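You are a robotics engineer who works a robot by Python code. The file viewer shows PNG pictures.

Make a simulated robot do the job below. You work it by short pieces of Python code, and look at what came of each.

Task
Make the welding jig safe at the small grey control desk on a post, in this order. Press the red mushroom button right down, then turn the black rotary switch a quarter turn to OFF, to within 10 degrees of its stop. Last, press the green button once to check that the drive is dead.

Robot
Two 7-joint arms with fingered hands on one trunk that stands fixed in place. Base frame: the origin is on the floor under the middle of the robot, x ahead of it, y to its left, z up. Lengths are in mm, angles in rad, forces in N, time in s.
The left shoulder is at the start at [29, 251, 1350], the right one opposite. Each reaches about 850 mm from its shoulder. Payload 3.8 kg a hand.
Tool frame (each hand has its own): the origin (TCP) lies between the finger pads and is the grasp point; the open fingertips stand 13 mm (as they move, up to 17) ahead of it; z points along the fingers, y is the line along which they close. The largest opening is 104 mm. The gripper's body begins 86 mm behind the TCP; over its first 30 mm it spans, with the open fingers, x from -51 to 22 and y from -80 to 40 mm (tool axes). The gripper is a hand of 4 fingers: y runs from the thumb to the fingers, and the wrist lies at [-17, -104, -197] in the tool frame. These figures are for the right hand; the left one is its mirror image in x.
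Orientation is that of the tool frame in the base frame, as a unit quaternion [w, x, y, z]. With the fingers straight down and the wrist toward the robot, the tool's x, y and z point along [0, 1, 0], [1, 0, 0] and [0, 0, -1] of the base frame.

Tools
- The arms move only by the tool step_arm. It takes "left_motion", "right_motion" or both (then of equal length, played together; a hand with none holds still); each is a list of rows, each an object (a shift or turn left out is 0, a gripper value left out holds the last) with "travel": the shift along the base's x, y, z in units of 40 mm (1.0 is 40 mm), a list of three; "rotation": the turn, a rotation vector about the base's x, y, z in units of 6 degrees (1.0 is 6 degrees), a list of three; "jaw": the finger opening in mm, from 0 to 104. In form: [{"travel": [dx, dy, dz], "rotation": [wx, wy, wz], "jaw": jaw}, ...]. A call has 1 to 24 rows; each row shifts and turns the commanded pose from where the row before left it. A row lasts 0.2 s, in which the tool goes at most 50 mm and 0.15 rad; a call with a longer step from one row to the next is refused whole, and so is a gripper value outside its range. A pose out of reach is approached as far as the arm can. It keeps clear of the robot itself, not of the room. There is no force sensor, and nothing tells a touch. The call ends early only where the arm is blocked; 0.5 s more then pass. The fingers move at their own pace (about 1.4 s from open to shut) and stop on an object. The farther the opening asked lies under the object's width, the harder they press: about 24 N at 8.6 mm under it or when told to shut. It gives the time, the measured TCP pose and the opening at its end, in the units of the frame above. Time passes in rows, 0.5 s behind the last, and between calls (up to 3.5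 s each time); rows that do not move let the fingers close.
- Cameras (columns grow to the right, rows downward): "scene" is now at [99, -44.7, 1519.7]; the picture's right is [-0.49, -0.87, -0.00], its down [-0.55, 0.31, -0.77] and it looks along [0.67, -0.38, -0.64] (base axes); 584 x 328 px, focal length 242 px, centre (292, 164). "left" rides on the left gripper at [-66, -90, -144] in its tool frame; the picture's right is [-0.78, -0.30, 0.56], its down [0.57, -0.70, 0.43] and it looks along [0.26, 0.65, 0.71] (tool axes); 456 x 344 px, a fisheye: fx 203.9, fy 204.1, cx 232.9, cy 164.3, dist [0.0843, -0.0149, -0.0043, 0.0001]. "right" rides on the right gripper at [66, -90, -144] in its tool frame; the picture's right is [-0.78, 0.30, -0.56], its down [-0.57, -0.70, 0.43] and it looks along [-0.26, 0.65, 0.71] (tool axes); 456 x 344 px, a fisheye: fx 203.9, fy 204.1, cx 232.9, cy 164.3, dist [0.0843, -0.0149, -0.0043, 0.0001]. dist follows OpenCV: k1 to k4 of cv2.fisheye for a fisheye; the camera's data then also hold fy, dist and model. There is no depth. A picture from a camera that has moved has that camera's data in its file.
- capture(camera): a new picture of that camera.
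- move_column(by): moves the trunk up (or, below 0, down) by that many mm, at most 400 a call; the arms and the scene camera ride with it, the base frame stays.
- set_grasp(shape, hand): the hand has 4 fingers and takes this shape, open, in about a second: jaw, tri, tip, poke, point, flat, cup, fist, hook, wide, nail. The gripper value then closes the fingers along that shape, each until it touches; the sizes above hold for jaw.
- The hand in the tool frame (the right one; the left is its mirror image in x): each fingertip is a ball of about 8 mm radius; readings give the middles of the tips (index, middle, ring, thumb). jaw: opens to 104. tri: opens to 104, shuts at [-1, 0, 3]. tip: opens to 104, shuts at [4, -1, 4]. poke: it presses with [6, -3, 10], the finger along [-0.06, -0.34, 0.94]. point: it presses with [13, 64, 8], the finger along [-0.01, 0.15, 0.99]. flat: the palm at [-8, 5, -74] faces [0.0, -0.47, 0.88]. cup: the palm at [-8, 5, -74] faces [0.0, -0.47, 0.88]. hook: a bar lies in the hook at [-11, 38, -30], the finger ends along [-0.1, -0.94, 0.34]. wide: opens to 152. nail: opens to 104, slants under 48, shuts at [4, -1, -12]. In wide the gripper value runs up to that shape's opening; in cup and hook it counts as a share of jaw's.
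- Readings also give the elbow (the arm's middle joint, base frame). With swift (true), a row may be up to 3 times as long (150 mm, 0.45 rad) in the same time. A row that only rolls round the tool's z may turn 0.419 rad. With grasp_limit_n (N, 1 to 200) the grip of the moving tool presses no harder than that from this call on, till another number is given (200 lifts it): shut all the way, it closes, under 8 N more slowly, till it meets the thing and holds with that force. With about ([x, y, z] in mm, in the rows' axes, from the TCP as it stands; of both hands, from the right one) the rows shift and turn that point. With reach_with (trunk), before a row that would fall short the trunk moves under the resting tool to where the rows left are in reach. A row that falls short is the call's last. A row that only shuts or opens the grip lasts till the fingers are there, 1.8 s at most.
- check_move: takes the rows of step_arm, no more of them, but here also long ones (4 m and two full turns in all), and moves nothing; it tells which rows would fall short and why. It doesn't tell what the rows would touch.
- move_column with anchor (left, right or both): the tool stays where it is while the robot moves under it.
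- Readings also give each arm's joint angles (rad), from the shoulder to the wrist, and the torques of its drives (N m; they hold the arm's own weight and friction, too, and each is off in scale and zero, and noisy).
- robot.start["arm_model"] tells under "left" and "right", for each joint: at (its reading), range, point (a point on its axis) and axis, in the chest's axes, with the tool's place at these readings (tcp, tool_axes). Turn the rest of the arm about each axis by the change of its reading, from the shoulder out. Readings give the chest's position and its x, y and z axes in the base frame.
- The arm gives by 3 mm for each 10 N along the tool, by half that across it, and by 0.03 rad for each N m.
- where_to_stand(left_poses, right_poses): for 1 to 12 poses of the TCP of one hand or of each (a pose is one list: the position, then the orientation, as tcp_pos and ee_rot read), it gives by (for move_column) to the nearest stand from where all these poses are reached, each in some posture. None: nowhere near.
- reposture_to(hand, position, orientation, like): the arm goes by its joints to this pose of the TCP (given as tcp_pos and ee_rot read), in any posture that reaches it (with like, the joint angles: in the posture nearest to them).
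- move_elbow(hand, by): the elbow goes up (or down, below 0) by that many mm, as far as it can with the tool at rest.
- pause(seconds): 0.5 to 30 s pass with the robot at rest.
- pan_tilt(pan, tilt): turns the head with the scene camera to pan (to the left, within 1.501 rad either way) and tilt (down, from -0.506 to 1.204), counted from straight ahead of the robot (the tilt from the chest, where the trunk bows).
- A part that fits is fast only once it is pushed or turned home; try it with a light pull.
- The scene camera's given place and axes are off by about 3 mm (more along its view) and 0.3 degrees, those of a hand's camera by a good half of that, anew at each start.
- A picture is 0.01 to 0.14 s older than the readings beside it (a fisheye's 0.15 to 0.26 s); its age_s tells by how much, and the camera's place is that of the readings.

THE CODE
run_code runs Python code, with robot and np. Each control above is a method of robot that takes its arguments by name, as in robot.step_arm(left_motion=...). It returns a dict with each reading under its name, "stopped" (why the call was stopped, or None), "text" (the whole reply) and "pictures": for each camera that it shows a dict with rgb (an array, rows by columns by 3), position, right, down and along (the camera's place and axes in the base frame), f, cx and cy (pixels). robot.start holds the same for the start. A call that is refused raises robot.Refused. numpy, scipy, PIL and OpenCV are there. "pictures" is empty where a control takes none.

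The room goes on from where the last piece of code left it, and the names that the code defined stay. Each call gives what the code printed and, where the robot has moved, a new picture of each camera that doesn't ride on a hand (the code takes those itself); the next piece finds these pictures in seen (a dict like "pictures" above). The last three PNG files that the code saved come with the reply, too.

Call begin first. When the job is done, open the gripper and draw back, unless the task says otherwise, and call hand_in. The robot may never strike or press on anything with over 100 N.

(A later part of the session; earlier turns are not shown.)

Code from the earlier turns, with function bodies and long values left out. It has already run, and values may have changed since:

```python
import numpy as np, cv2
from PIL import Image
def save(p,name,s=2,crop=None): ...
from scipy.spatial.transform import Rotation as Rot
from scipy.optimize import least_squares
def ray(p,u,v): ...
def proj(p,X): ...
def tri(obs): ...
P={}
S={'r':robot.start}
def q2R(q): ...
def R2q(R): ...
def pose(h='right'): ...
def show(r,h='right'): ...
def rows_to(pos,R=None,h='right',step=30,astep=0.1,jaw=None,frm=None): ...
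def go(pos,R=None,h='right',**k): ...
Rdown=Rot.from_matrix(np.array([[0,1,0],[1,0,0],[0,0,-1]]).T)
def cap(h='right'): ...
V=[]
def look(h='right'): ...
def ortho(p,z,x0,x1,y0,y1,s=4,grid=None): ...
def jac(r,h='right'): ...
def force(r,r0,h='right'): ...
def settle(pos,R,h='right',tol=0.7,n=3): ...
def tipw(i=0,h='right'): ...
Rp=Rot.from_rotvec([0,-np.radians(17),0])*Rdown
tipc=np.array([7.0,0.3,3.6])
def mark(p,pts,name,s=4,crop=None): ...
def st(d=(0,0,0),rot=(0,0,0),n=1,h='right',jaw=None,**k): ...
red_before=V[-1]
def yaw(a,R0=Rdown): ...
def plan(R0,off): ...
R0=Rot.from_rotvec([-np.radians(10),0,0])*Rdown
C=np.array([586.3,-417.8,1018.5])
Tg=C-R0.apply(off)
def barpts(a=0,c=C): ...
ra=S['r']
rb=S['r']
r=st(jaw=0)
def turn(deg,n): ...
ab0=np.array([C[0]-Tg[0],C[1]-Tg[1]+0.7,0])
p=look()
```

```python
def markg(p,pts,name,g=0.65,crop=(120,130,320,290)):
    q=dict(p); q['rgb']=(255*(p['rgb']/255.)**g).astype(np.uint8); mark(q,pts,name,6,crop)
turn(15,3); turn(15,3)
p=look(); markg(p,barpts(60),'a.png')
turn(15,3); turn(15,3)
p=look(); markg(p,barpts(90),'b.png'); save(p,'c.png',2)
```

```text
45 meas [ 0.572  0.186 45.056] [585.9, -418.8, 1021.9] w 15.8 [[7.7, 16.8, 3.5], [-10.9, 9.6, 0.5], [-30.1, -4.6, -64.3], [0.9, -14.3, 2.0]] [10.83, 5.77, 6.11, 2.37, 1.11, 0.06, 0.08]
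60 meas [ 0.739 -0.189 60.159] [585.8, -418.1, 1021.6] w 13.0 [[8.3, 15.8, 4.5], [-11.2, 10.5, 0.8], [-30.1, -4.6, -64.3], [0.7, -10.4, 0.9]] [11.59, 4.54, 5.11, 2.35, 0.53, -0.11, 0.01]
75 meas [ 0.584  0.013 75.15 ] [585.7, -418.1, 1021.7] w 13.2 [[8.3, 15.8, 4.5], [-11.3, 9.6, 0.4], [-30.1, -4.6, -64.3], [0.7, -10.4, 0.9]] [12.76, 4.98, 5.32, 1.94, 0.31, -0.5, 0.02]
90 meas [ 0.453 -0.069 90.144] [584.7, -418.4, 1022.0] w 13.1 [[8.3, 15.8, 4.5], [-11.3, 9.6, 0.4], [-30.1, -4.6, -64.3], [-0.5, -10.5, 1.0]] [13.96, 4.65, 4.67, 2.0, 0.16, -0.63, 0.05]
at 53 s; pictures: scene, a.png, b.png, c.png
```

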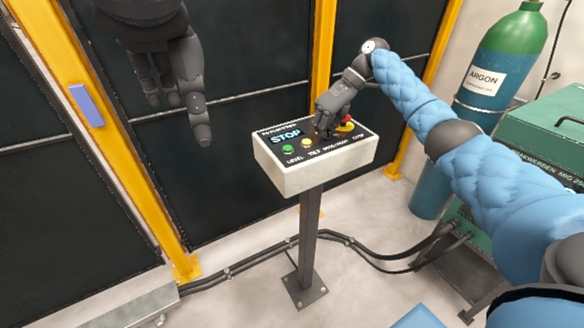

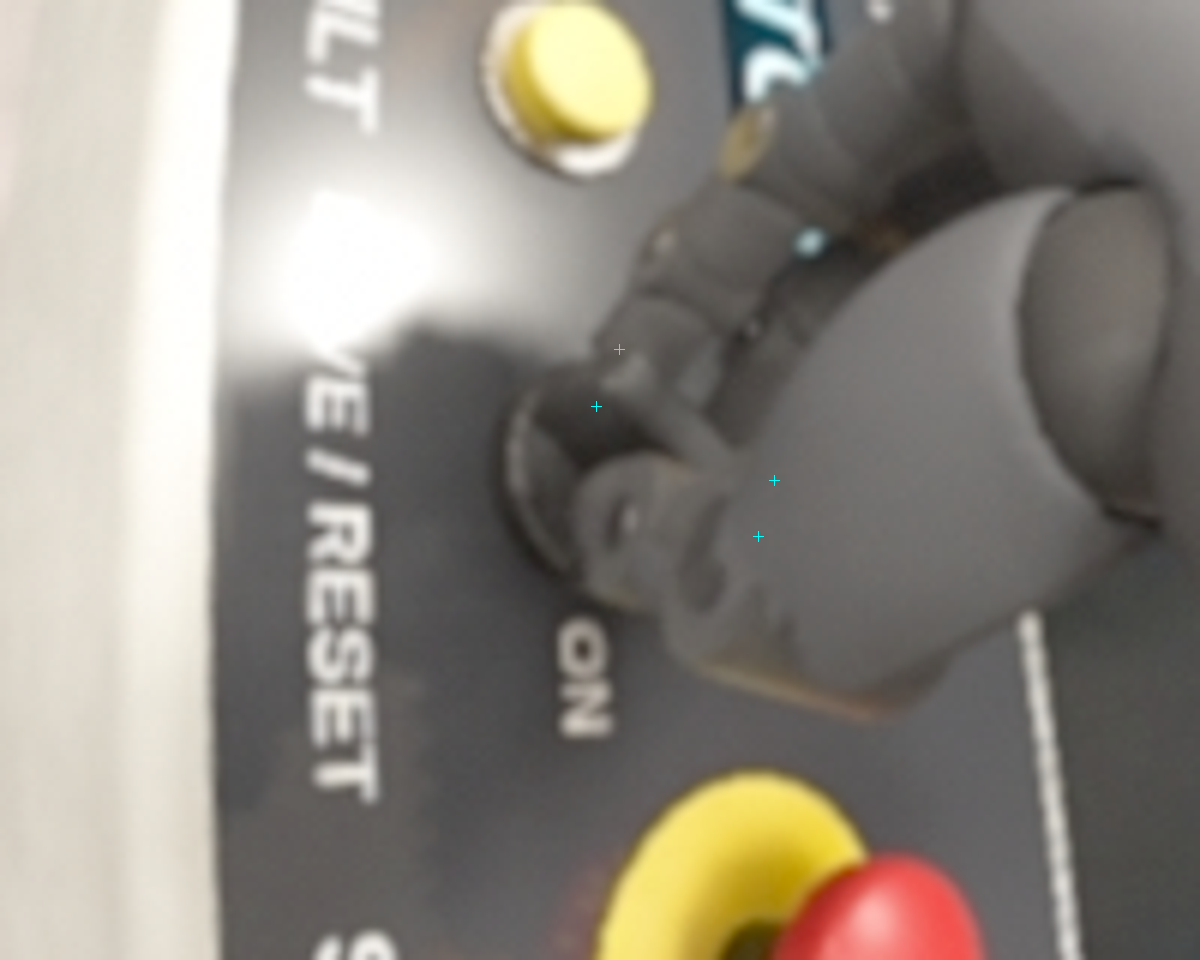

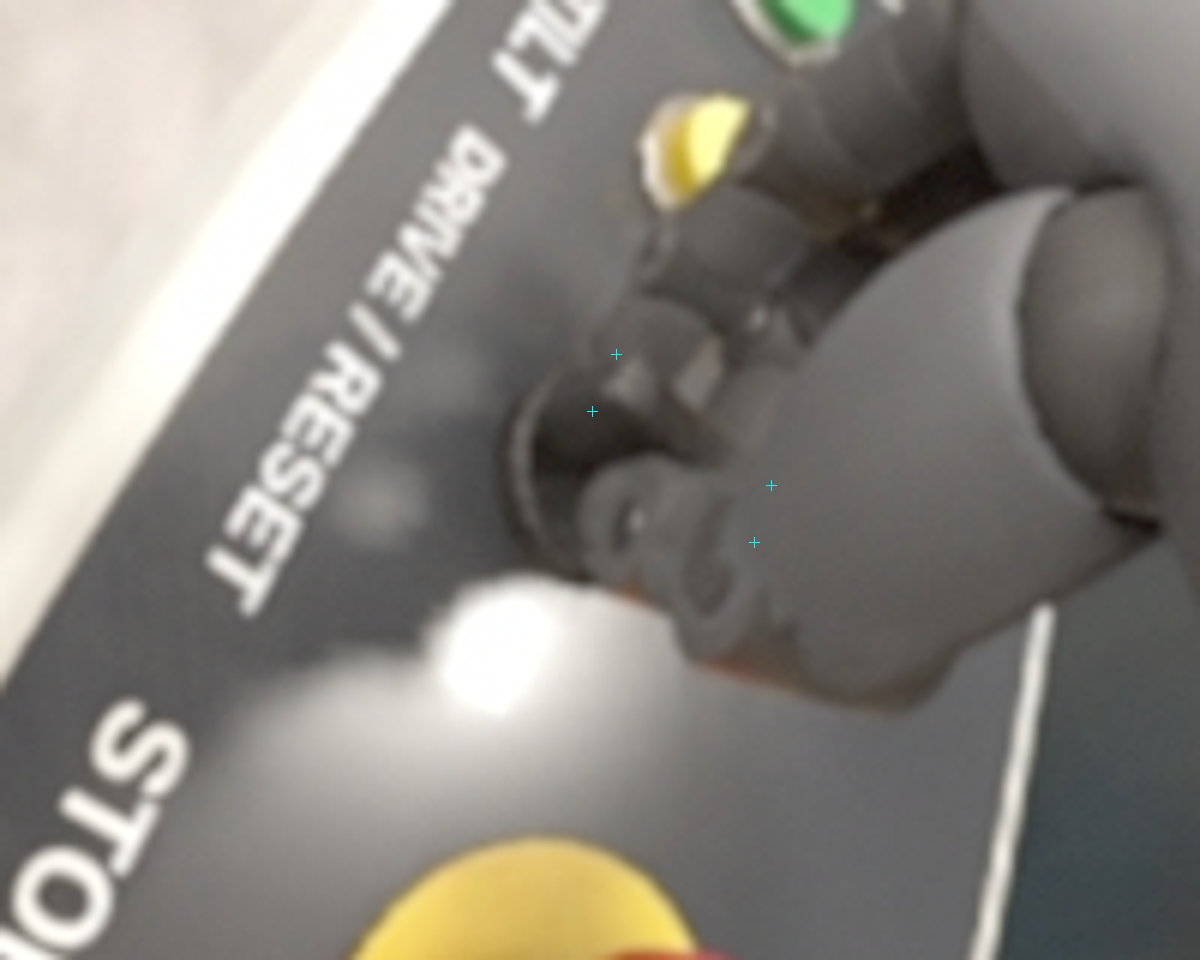

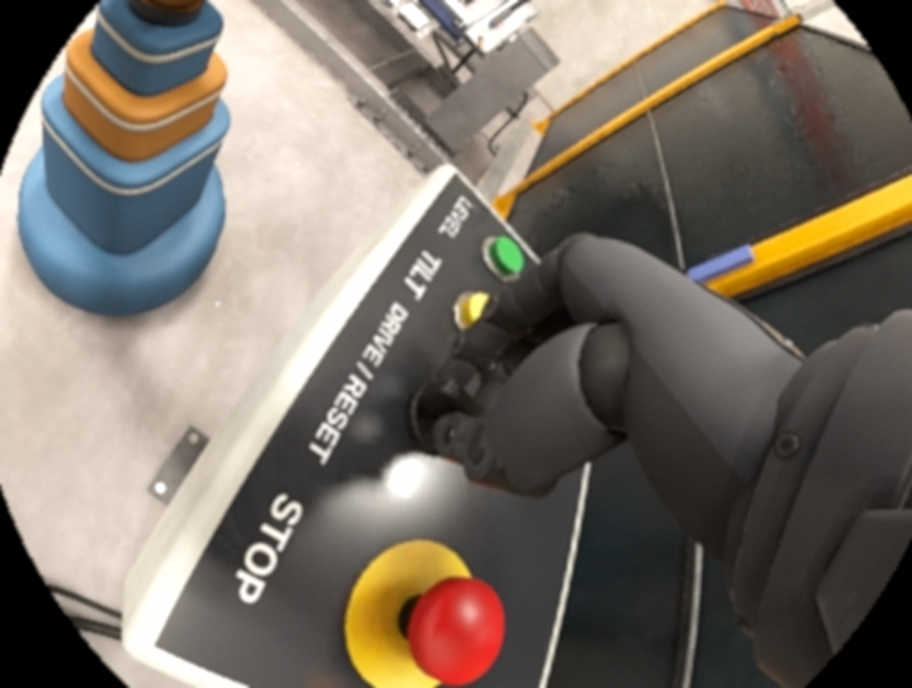

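```python
def og(p,z=1028):
    q=dict(p); q['rgb']=(255*(p['rgb']/255.)**0.6).astype(np.uint8); return ortho(q,z,556,616,-447,-387,8,10)
ims=[og(V[-1])]
turn(6,2); ims.append(og(look()))
turn(6,2); ims.append(og(look()))
Image.fromarray(np.hstack(ims)).save('a.png'); markg(V[-1],barpts(90),'b.png')
```

```text
96 meas [ 0.766 -0.028 96.143] [585.0, -418.3, 1022.0] w 13.1 [[8.3, 15.8, 4.5], [-11.3, 9.6, 0.4], [-30.1, -4.6, -64.3], [-0.5, -10.5, 1.0]] [13.39, 3.8, 3.61, 2.05, 0.39, -1.28, 0.16]
102 meas [  0.349  -0.035 101.775] [586.4, -418.8, 1021.3] w 13.0 [[8.7, 17.5, 3.7], [-11.3, 9.2, 0.5], [-30.1, -4.6, -64.3], [1.4, -10.7, 1.0]] [13.23, 3.42, 3.54, 2.63, 0.32, -0.93, 0.03]
at 56 s; pictures: scene, a.png, b.png
```

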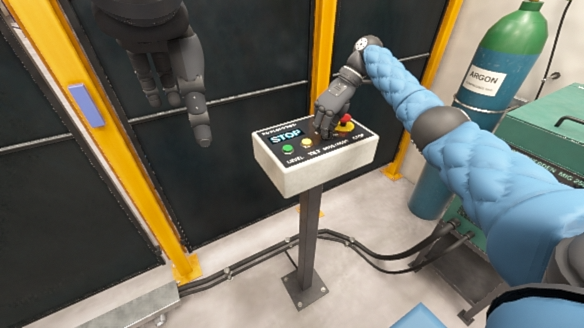

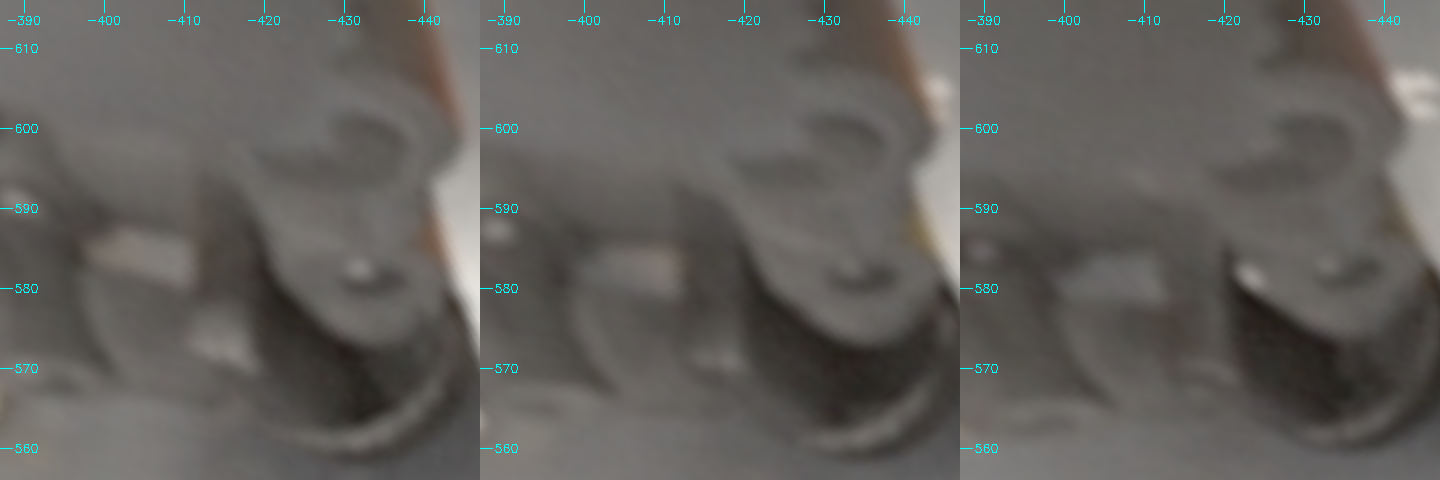

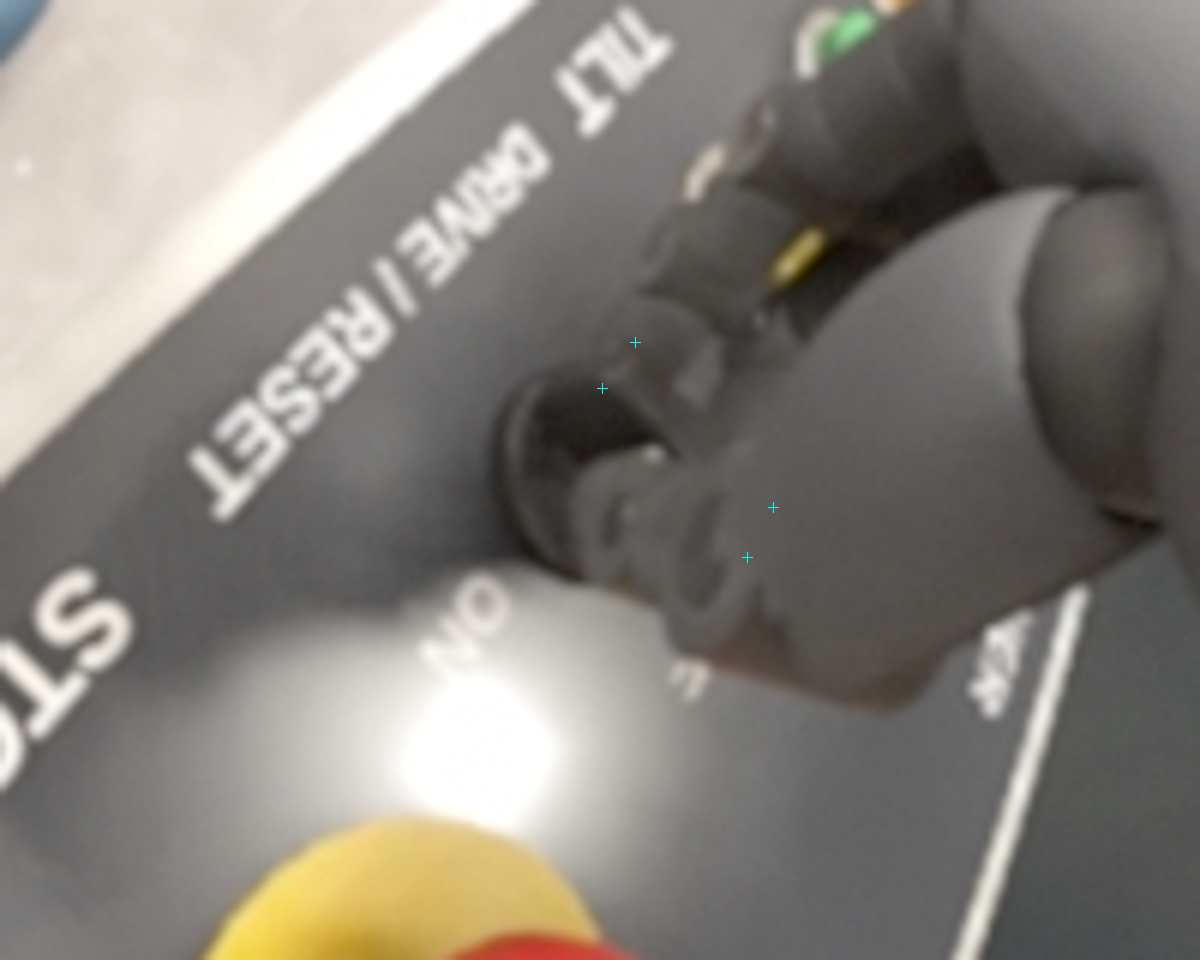

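```python
r=st(jaw=36); r=robot.pause(seconds=0.5); show(r); print(r['right_fingertips'])
r=st((0,0,70),n=7); show(r)
go([640,-500,1110],Rdown,step=20)
p=look(); save(p,'a.png',3)
Image.fromarray(np.hstack([og(p),og(p,1003)])).save('b.png')
```

```text
t 58.5 stop None pos [584.1, -418.1, 1020.8] q [0.083, -0.102, 0.991, 0.008] w 36.1 
  j [1.33, 0.686, -0.583, 0.723, 1.489, -1.899, -1.824] 
  tq [16.06, 3.51, 4.81, 2.8, 0.65, -0.2, 0.0] elb [304.7, -441.6, 1158.7]
[[8.9, 26.8, 3.8], [-10.8, 26.3, 3.9], [-29.9, -7.3, -53.6], [0.0, -27.2, 3.2]]
t 60.3 stop None pos [582.8, -420.9, 1092.2] q [0.083, -0.104, 0.991, 0.007] w 36.1 
  j [1.482, 0.67, -0.579, 0.679, 1.468, -2.007, -1.766] 
  tq [15.55, 1.67, 4.4, 2.97, 0.6, -0.07, 0.01] elb [313.8, -437.6, 1198.1]
t 64.4 stop None pos [642.0, -497.4, 1108.4] q [0.0, 0.708, 0.707, 0.001] w 36.1 
  j [1.319, 0.853, -0.555, 1.122, 0.979, -1.463, -0.012] 
  tq [14.55, 4.45, 6.55, 2.68, -0.08, 0.53, 0.03] elb [266.5, -480.5, 1169.8]
at 65 s; pictures: scene, a.png, b.png
```

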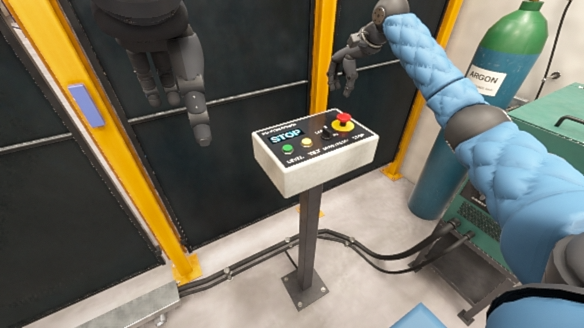

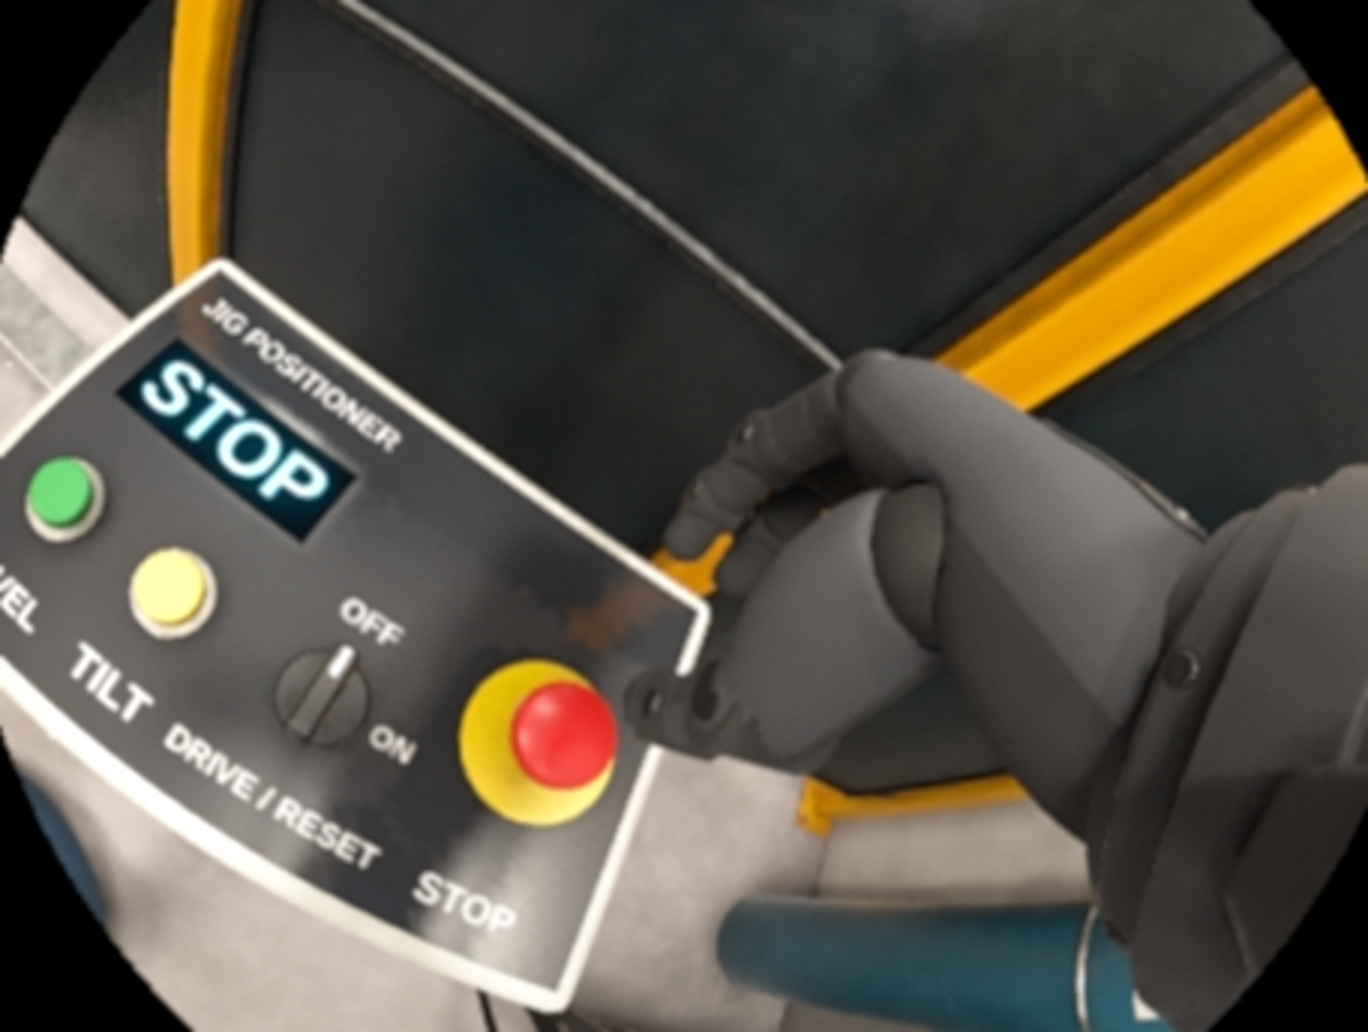

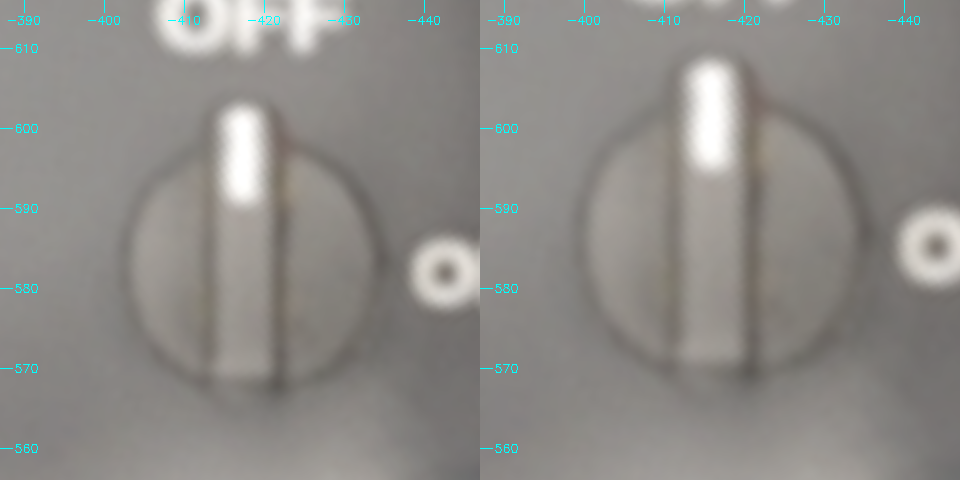

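```python
r=robot.set_grasp(shape='poke',hand='right'); r=robot.pause(seconds=1.0); show(r); print(r['right_fingertips'])
Gc=np.array([587.0,-287.6,1008.0])
T=Gc+[0,0,8+20]-Rp.apply(tipc); print(T)
print(robot.check_move(right_motion=rows_to(T+[0,0,60],Rp))['text'])
go(T+[0,0,60],Rp,step=25); p=look()
go(T+[0,0,20],Rp,step=10); go(T,Rp,step=7)
p=look(); print(tipw(),S['r']['right_fingertips'])
markg(p,[tipw(),Gc,P['yellow']],'a.png',0.8)
```

```text
t 67.5 stop None pos [641.8, -497.4, 1108.2] q [0.0, 0.707, 0.707, 0.001] w 0.1 
  j [1.318, 0.855, -0.555, 1.124, 0.979, -1.463, -0.014] 
  tq [14.79, 3.75, 6.26, 2.7, 0.04, 0.57, 0.02] elb [269.7, -483.2, 1169.7]
[[6.5, -0.3, 3.0], [-11.4, -2.8, -45.3], [-30.2, -7.1, -53.5], [6.8, -3.9, -40.4]]
[ 585.661 -294.6   1039.355]
every row is in reach
right fingertips at the last pose, as now bent (base frame): [[587.0, -288.0, 1097.0], [570.0, -306.0, 1143.0], [564.0, -325.0, 1150.0], [571.0, -288.0, 1137.0]]
t 70.4 stop None pos [586.6, -295.9, 1099.5] q [0.104, 0.701, 0.698, 0.104] w 0.1 
  j [1.007, 0.874, -0.588, 2.014, 0.682, -1.45, 0.716] 
  tq [12.83, 3.94, 7.56, 0.72, -0.74, 0.52, -0.05] elb [240.5, -488.0, 1104.0]
t 72.0 stop None pos [585.1, -293.7, 1061.3] q [0.107, 0.697, 0.701, 0.106] w 0.1 
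  j [0.909, 0.901, -0.614, 2.033, 0.62, -1.353, 0.749] 
  tq [11.75, 5.52, 8.1, 1.25, -0.68, 0.62, 0.03] elb [226.5, -491.6, 1093.6]
t 73.2 stop None pos [584.8, -295.0, 1038.6] q [0.103, 0.7, 0.699, 0.104] w 0.1 
  j [0.862, 0.899, -0.623, 2.025, 0.583, -1.318, 0.768] 
  tq [11.54, 5.15, 7.95, 1.68, -0.75, 0.59, 0.05] elb [219.1, -492.1, 1082.4]
[ 585.389 -288.396 1035.752] [[6.5, -0.3, 3.0], [-11.4, -2.8, -45.3], [-30.2, -7.1, -53.5], [6.8, -3.9, -40.4]]
at 74 s; pictures: scene, a.png
```

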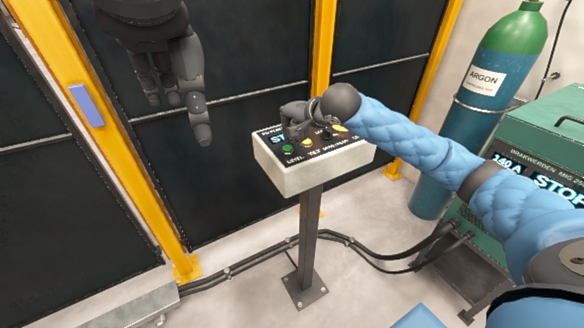

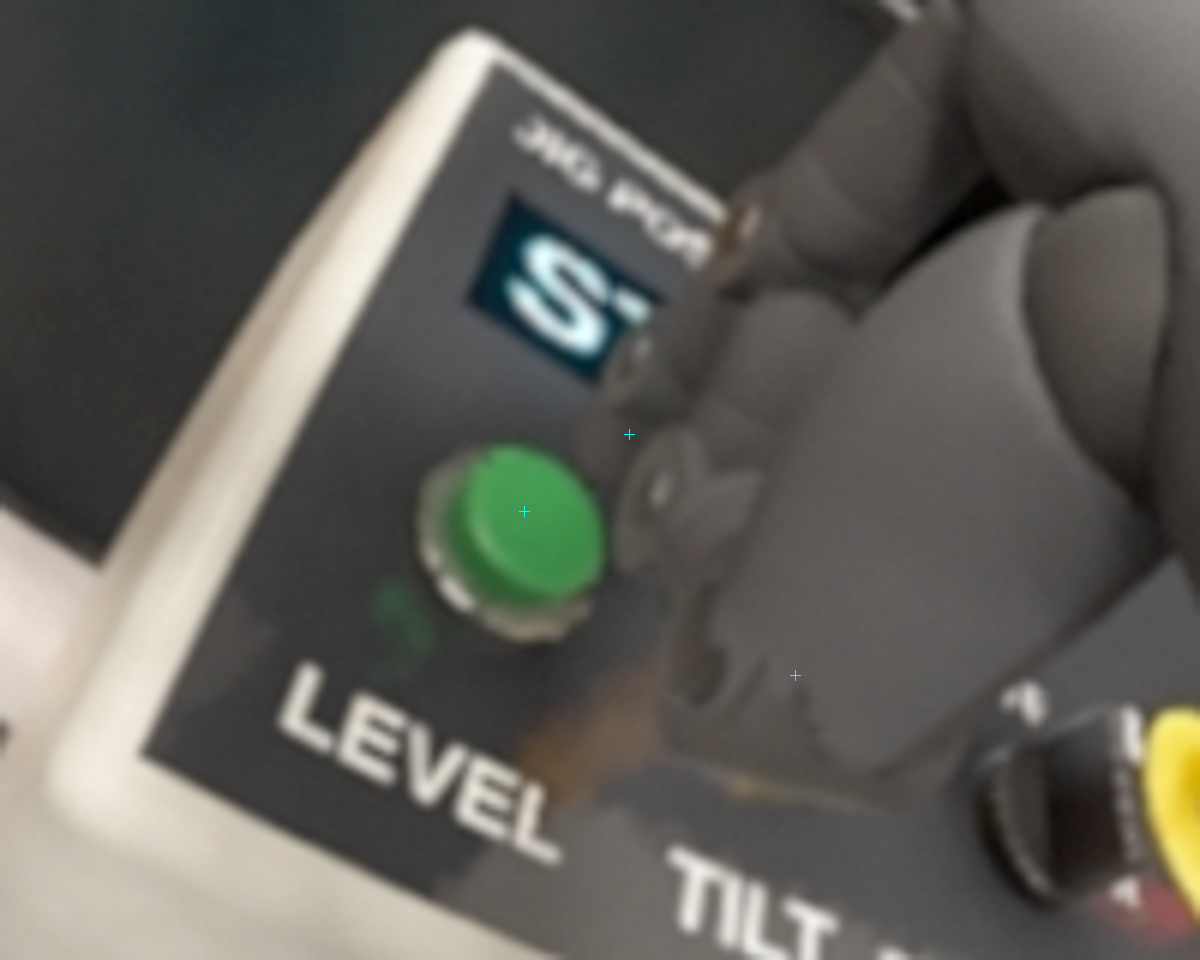

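```python
r=st((1,-0.5,-12),n=3); r0=r; cz=r['right_tcp_pos'][2]; print(r['right_tcp_pos'],tipw())
pg0=cap()
for i in range(10):
    r=st((0,0,-2.5)); cz-=2.5
    f=force(r,r0)
    print(round(cz,1),r['right_tcp_pos'],'tip',tipw(),r['right_fingertips'][0],'F',f)
    if abs(f[2])>14 or r['stopped']: break
p=look(); markg(pg0,[Gc],'a.png',0.8); markg(p,[tipw(),Gc],'b.png',0.8)
```

```text
[586.0, -295.1, 1026.0] [ 586.589 -288.596 1023.052]
1023.5 [586.7, -295.9, 1025.2] tip [ 587.289 -289.396 1022.252] [6.5, -0.3, 3.0] F [-2.651  0.23   0.203]
1021.0 [587.7, -293.8, 1022.3] tip [ 588.289 -287.296 1019.352] [6.5, -0.3, 3.0] F [-2.849 -1.755 -0.509]
1018.5 [588.1, -294.1, 1021.2] tip [ 590.004 -287.005 1019.477] [7.1, 1.3, 2.2] F [-0.551 -0.582 -2.285]
1016.0 [587.5, -294.7, 1019.5] tip [ 589.415 -287.601 1017.803] [7.1, 1.3, 2.2] F [-2.527 -1.636 -3.726]
1013.5 [586.9, -295.1, 1019.0] tip [ 587.467 -287.997 1016.25 ] [7.1, -0.3, 2.8] F [-3.391 -2.525 -6.981]
1011.0 [586.7, -295.1, 1018.9] tip [ 587.299 -287.993 1016.166] [7.1, -0.3, 2.8] F [ -3.792  -1.275 -11.183]
1008.5 [586.4, -295.6, 1018.2] tip [ 588.187 -288.296 1016.72 ] [7.3, 1.2, 2.0] F [ -5.843  -1.023 -13.962]
1006.0 [587.7, -295.0, 1019.0] tip [ 589.078 -288.37  1015.618] [6.6, 0.2, 3.7] F [ -6.341  -0.157 -18.145]
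at 80 s; pictures: scene, a.png, b.png
```

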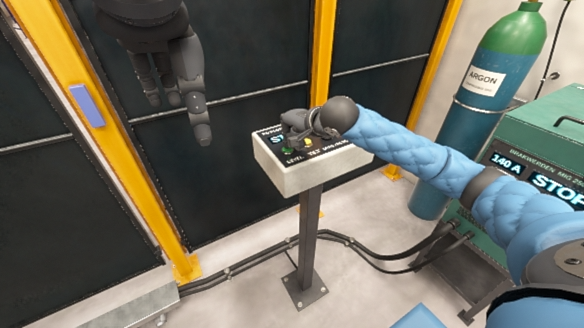

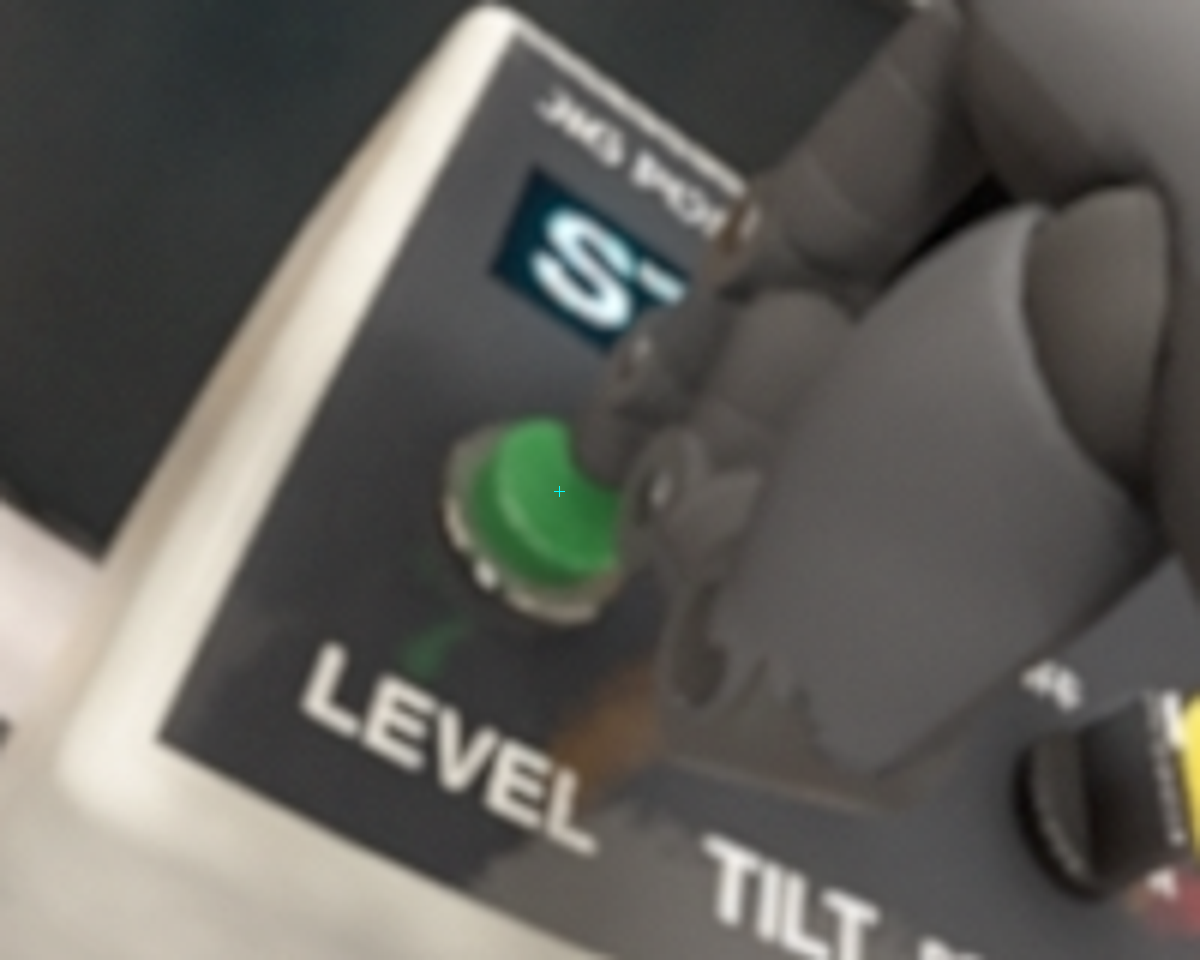

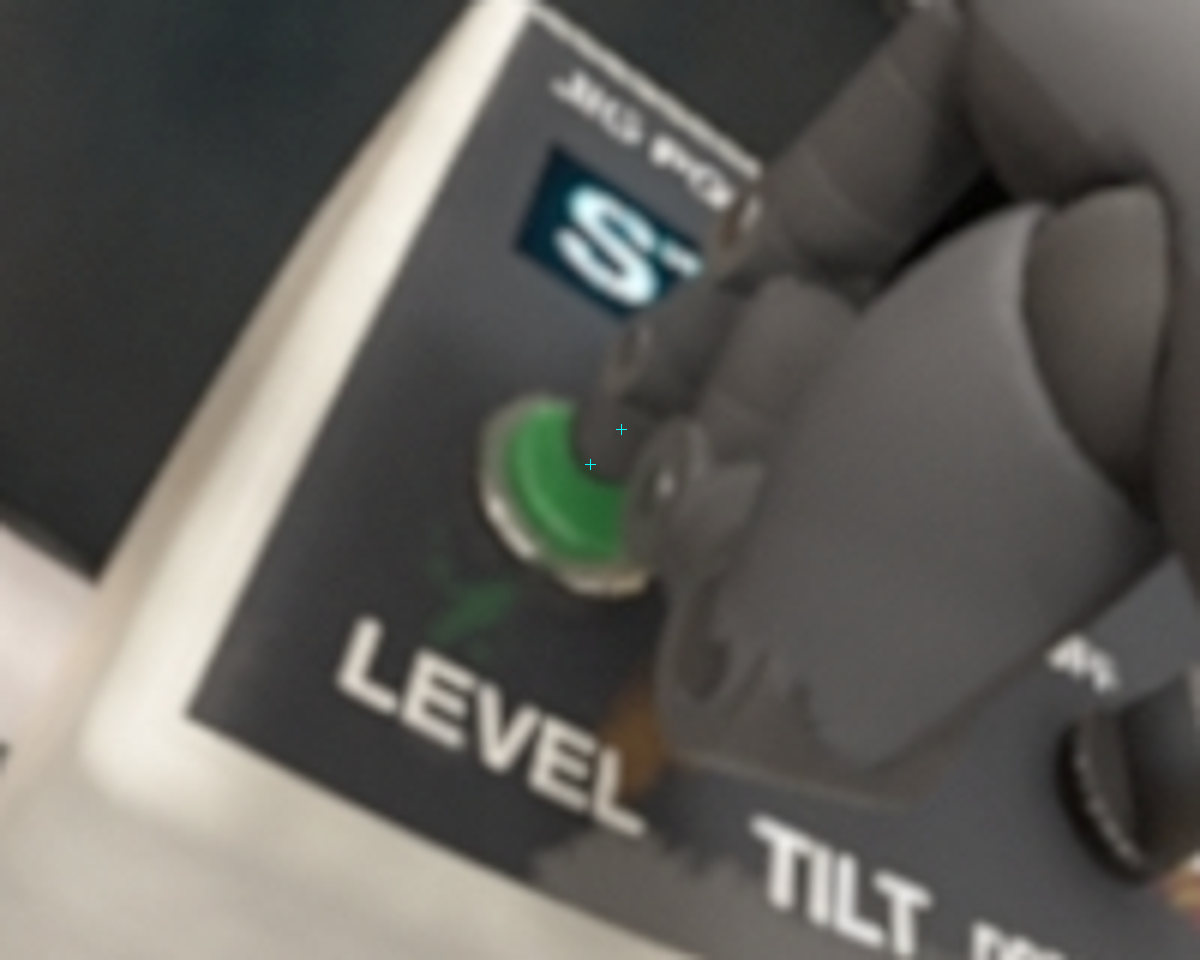

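```python
r=st((0,0,40),n=4); r=st((0,0,70),n=3); show(r)
go([620,-490,1125],Rdown,step=25); p=look(); save(p,'a.png',3)
Image.fromarray(ortho(p,1028,520,700,-560,-250,4,20)).save('b.png')
go([570,-470,1125],Rdown,step=25); p2=look()
def redc(p):
    im=p['rgb'].astype(int); m=(im[...,0]>150)&(im[...,0]>im[...,1]+70)&(im[...,2]>im[...,1]-25)
    n,l,s,c=cv2.connectedComponentsWithStats(m.astype(np.uint8)); i=1+np.argmax(s[1:,4])
    pts=np.argwhere(l==i)[:,::-1].astype(np.int32); M=cv2.moments(cv2.convexHull(pts)); return M['m10']/M['m00']+.5,M['m01']/M['m00']+.5
print('before',tri([(v,*redc(v)) for v in (V[0],V[1])]))
go([540,-520,1125],Rdown,step=25); p3=look()
print('after',tri([(v,*redc(v)) for v in (p,p3)]))
go([400,-456,1260],Rdown,step=30)
r=robot.set_grasp(shape='jaw',hand='right'); r=st(jaw=104); show(r)
```

```text
t 82.4 stop None pos [586.7, -296.8, 1115.0] q [0.103, 0.701, 0.698, 0.103] w 0.1 
  j [1.056, 0.871, -0.597, 2.0, 0.712, -1.477, 0.71] 
  tq [12.8, 4.32, 7.57, 0.78, -0.55, 0.65, 0.03] elb [247.3, -485.3, 1115.0]
t 84.4 stop None pos [619.9, -490.3, 1124.4] q [0.0, 0.705, 0.709, -0.001] w 0.1 
  j [1.304, 0.913, -0.555, 1.25, 1.019, -1.515, 0.049] 
  tq [14.09, 3.74, 6.37, 2.31, -0.12, 0.43, 0.02] elb [254.1, -495.5, 1169.4]
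t 85.9 stop None pos [570.9, -470.4, 1126.1] q [-0.002, 0.706, 0.708, 0.002] w 0.1 
  j [1.161, 1.042, -0.483, 1.539, 1.098, -1.562, 0.209] 
  tq [12.32, 5.2, 6.98, 0.96, -0.08, 0.49, 0.01] elb [214.9, -525.2, 1157.2]
before (array([ 617.739, -502.806, 1032.1  ]), [0.3, 0.3])
t 87.3 stop None pos [539.4, -520.8, 1125.2] q [0.001, 0.709, 0.705, 0.003] w 0.1 
  j [1.066, 1.19, -0.428, 1.545, 1.211, -1.496, 0.136] 
  tq [11.18, 6.66, 7.48, 0.93, -0.17, 0.51, 0.06] elb [172.7, -543.4, 1169.2]
after (array([ 615.658, -500.561, 1029.069]), [0.9, 0.9])
t 89.7 stop None pos [401.9, -457.5, 1259.9] q [0.0, 0.706, 0.708, -0.003] w 0.1 
  j [1.312, 1.347, -0.326, 1.918, 1.482, -1.892, 0.428] 
  tq [7.71, 4.12, 6.04, -1.65, -0.44, 0.45, -0.07] elb [134.8, -562.5, 1226.0]
t 90.9 stop None pos [402.2, -457.5, 1260.0] q [0.0, 0.706, 0.708, -0.003] w 96.4 
  j [1.314, 1.347, -0.326, 1.916, 1.482, -1.894, 0.426] 
  tq [7.36, 4.04, 6.31, -1.65, -0.34, 0.55, -0.02] elb [134.8, -562.5, 1226.0]
at 91 s; pictures: scene, a.png, b.png
```

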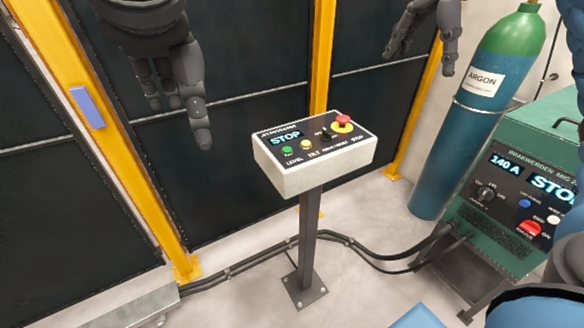

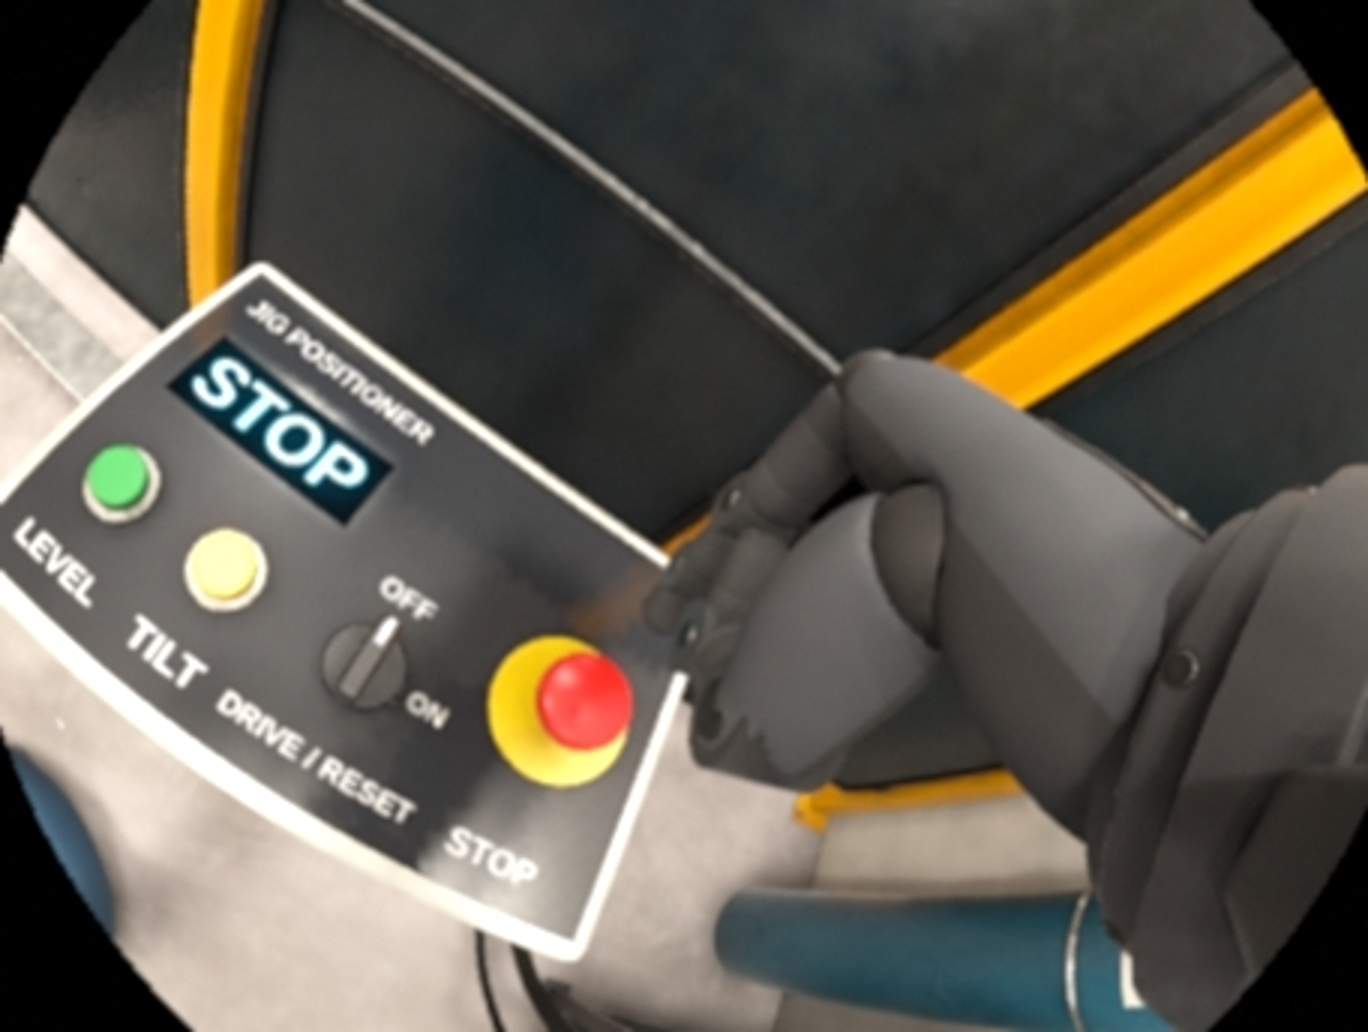

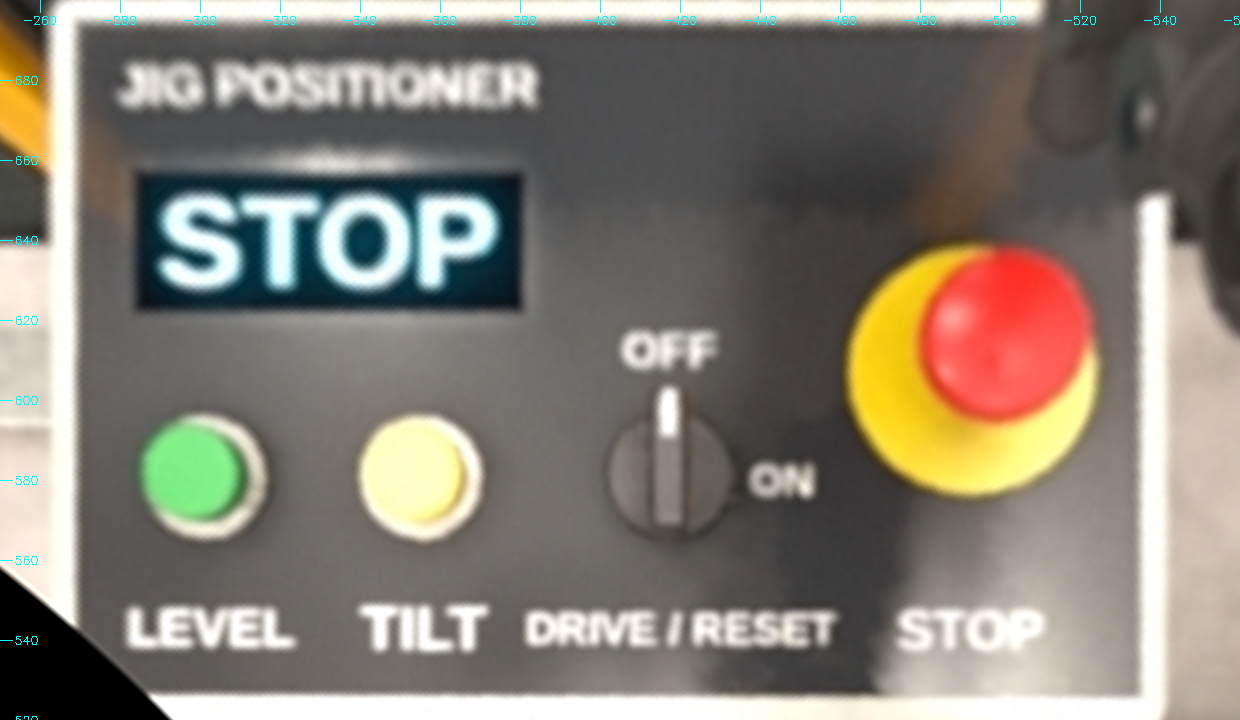

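```python
def hgt(p):
    o=ortho(p,1001,570,690,-560,-450,4).astype(int)
    m=((o[...,0]>150)&(o[...,1]>120)&(o[...,2]<o[...,1]-60)).astype(np.uint8)
    n,l,s,c=cv2.connectedComponentsWithStats(m); i=1+np.argmax(s[1:,4])
    hull=cv2.convexHull(np.argwhere(l==i)[:,::-1].astype(np.int32))[:,0,:]
    xy=np.c_[690-(hull[:,1]+.5)/4,-450-(hull[:,0]+.5)/4]
    f=least_squares(lambda a:np.hypot(*(xy-a[:2]).T)-a[2],[616,-501,35],loss='cauchy',f_scale=0.3).x
    uv=np.array(redc(p))
    g=least_squares(lambda z:proj(p,[f[0],f[1],z[0]])[0]-uv,[1030.])
    return f,g.x-1001,g.fun
for nm,v in [('before',V[0]),('before',V[1]),('before',red_before),('end',p),('end',p2),('end',p3)]:
    print(nm,*hgt(v))
```

```text
before [ 615.402 -501.577   34.627] [33.995] [-0.115 -0.131]
before [ 616.57  -501.308   34.287] [36.098] [-0.062 -0.224]
before [ 615.563 -500.384   34.301] [32.803] [0.009 0.011]
end [ 615.764 -500.991   34.526] [29.09] [-0.022 -0.062]
end [ 616.588 -502.866   34.704] [12.682] [0.191 0.384]
end [ 615.21  -499.656   34.692] [27.956] [-0.055 -0.061]
at 91 s; pictures: none, as the robot has not moved
```

```python
for i,v in enumerate(V):
    try:
        f,h_,e=hgt(v); print(i,v['position'],f,h_,e)
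    except Exception as ex: print(i,'-')
# edge-based height using only the unoccluded near side of the cap
def hgt2(p):
    f,_,_=hgt(p)
    im=cv2.resize(p['rgb'],None,fx=4,fy=4,interpolation=cv2.INTER_CUBIC).astype(int)
    zs=np.arange(1040,1005,-0.1); cam=p['position']; d=cam[:2]-f[:2]; d/=np.linalg.norm(d)
    uv=proj(p,np.c_[np.full(len(zs),f[0]+20*d[0]),np.full(len(zs),f[1]+20*d[1]),zs])*4
    c=im[uv[:,1].astype(int),uv[:,0].astype(int)]
    red=(c[:,0]-c[:,1]); k=np.where(red<0.55*red[:20].mean())[0]
    return zs[k[0]]-1001
for i in (3,4,5,6): print(i,hgt2(V[i]))
Image.fromarray(np.hstack([ortho(V[i],1001,570,690,-550,-455,3) for i in (3,4,5,6)])).save('a.png')
```

```text
0 [ 451.2 -451.5 1245.6] [ 615.402 -501.577   34.627] [33.995] [-0.115 -0.131]
1 [ 554.2 -432.1 1248.2] [ 616.57  -501.308   34.287] [36.098] [-0.062 -0.224]
2 -
3 [ 487.4 -439.1 1187.1] [ 615.563 -500.384   34.301] [32.803] [0.009 0.011]
4 [ 486.2 -440.2 1162. ] [ 615.018 -498.598   33.886] [29.36] [1.1   1.267]
5 [ 485.2 -442.6 1152.6] [ 615.252 -501.068   34.024] [22.244] [0.883 0.988]
6 [ 486.5 -442.2 1187. ] [ 616.227 -501.469   34.437] [25.332] [-0.094 -0.112]
7 [ 482.3 -400.1 1250.4] [ 616.738 -501.158   35.353] [26.573] [0.082 0.166]
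8 -
9 [ 498.  -327.4 1150.1] [ 613.731 -505.596   30.642] [28.164] [ -1.767 -10.593]
10 [ 498.3 -326.8 1151.2] [ 617.624 -500.05    35.739] [28.647] [ -2.497 -13.676]
11 [ 497.1 -326.7 1151. ] [ 615.071 -499.913   34.454] [28.505] [ -2.281 -12.682]
12 [ 462.9 -382.6 1152.1] [ 615.675 -499.752   35.299] [26.409] [-0.041 -0.785]
13 [ 463.9 -451.2 1151.2] [ 617.372 -501.985   34.63 ] [26.231] [ 0.095 -1.003]
14 [ 497.7 -506.6 1151.7] [ 618.39  -500.53    34.344] [25.409] [ 0.203 -0.751]
15 [ 506.1 -516.6 1152.3] [ 617.004 -501.672   34.275] [25.785] [ 0.13  -0.432]
16 [ 516.9 -522.7 1151.2] [ 615.646 -501.133   33.691] [25.157] [-0.     0.001]
17 [ 552.5 -430.2 1252. ] [ 615.792 -501.343   34.282] [27.956] [-0.022 -0.08 ]
18 [ 459.8 -227.  1208.9] [ 614.38  -500.676   35.407] [26.681] [0.008 0.02 ]
19 [ 457.7 -226.9 1149. ] [ 613.975 -501.657   35.679] [22.62] [-1.408 -2.905]
20 -
21 [ 530.9 -421.8 1266.6] [ 615.764 -500.991   34.526] [29.09] [-0.022 -0.062]
22 [ 482.  -404.3 1269.8] [ 616.588 -502.866   34.704] [12.682] [0.191 0.384]
23 [ 449.9 -450.9 1267.7] [ 615.21  -499.656   34.692] [27.956] [-0.055 -0.061]
3 28.60000000000946
4 28.200000000009823
5 21.300000000016098
6 20.600000000016735
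at 91 s; pictures: a.png
```

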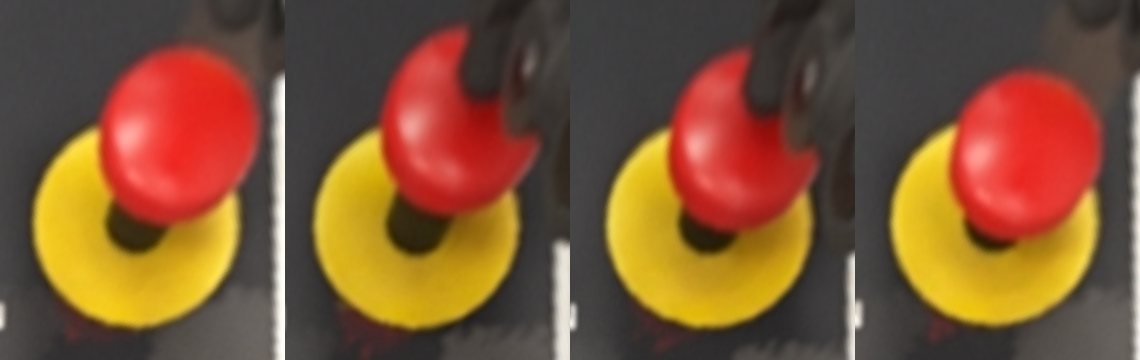

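Request:
hand_in()

```text
Handed in.
```

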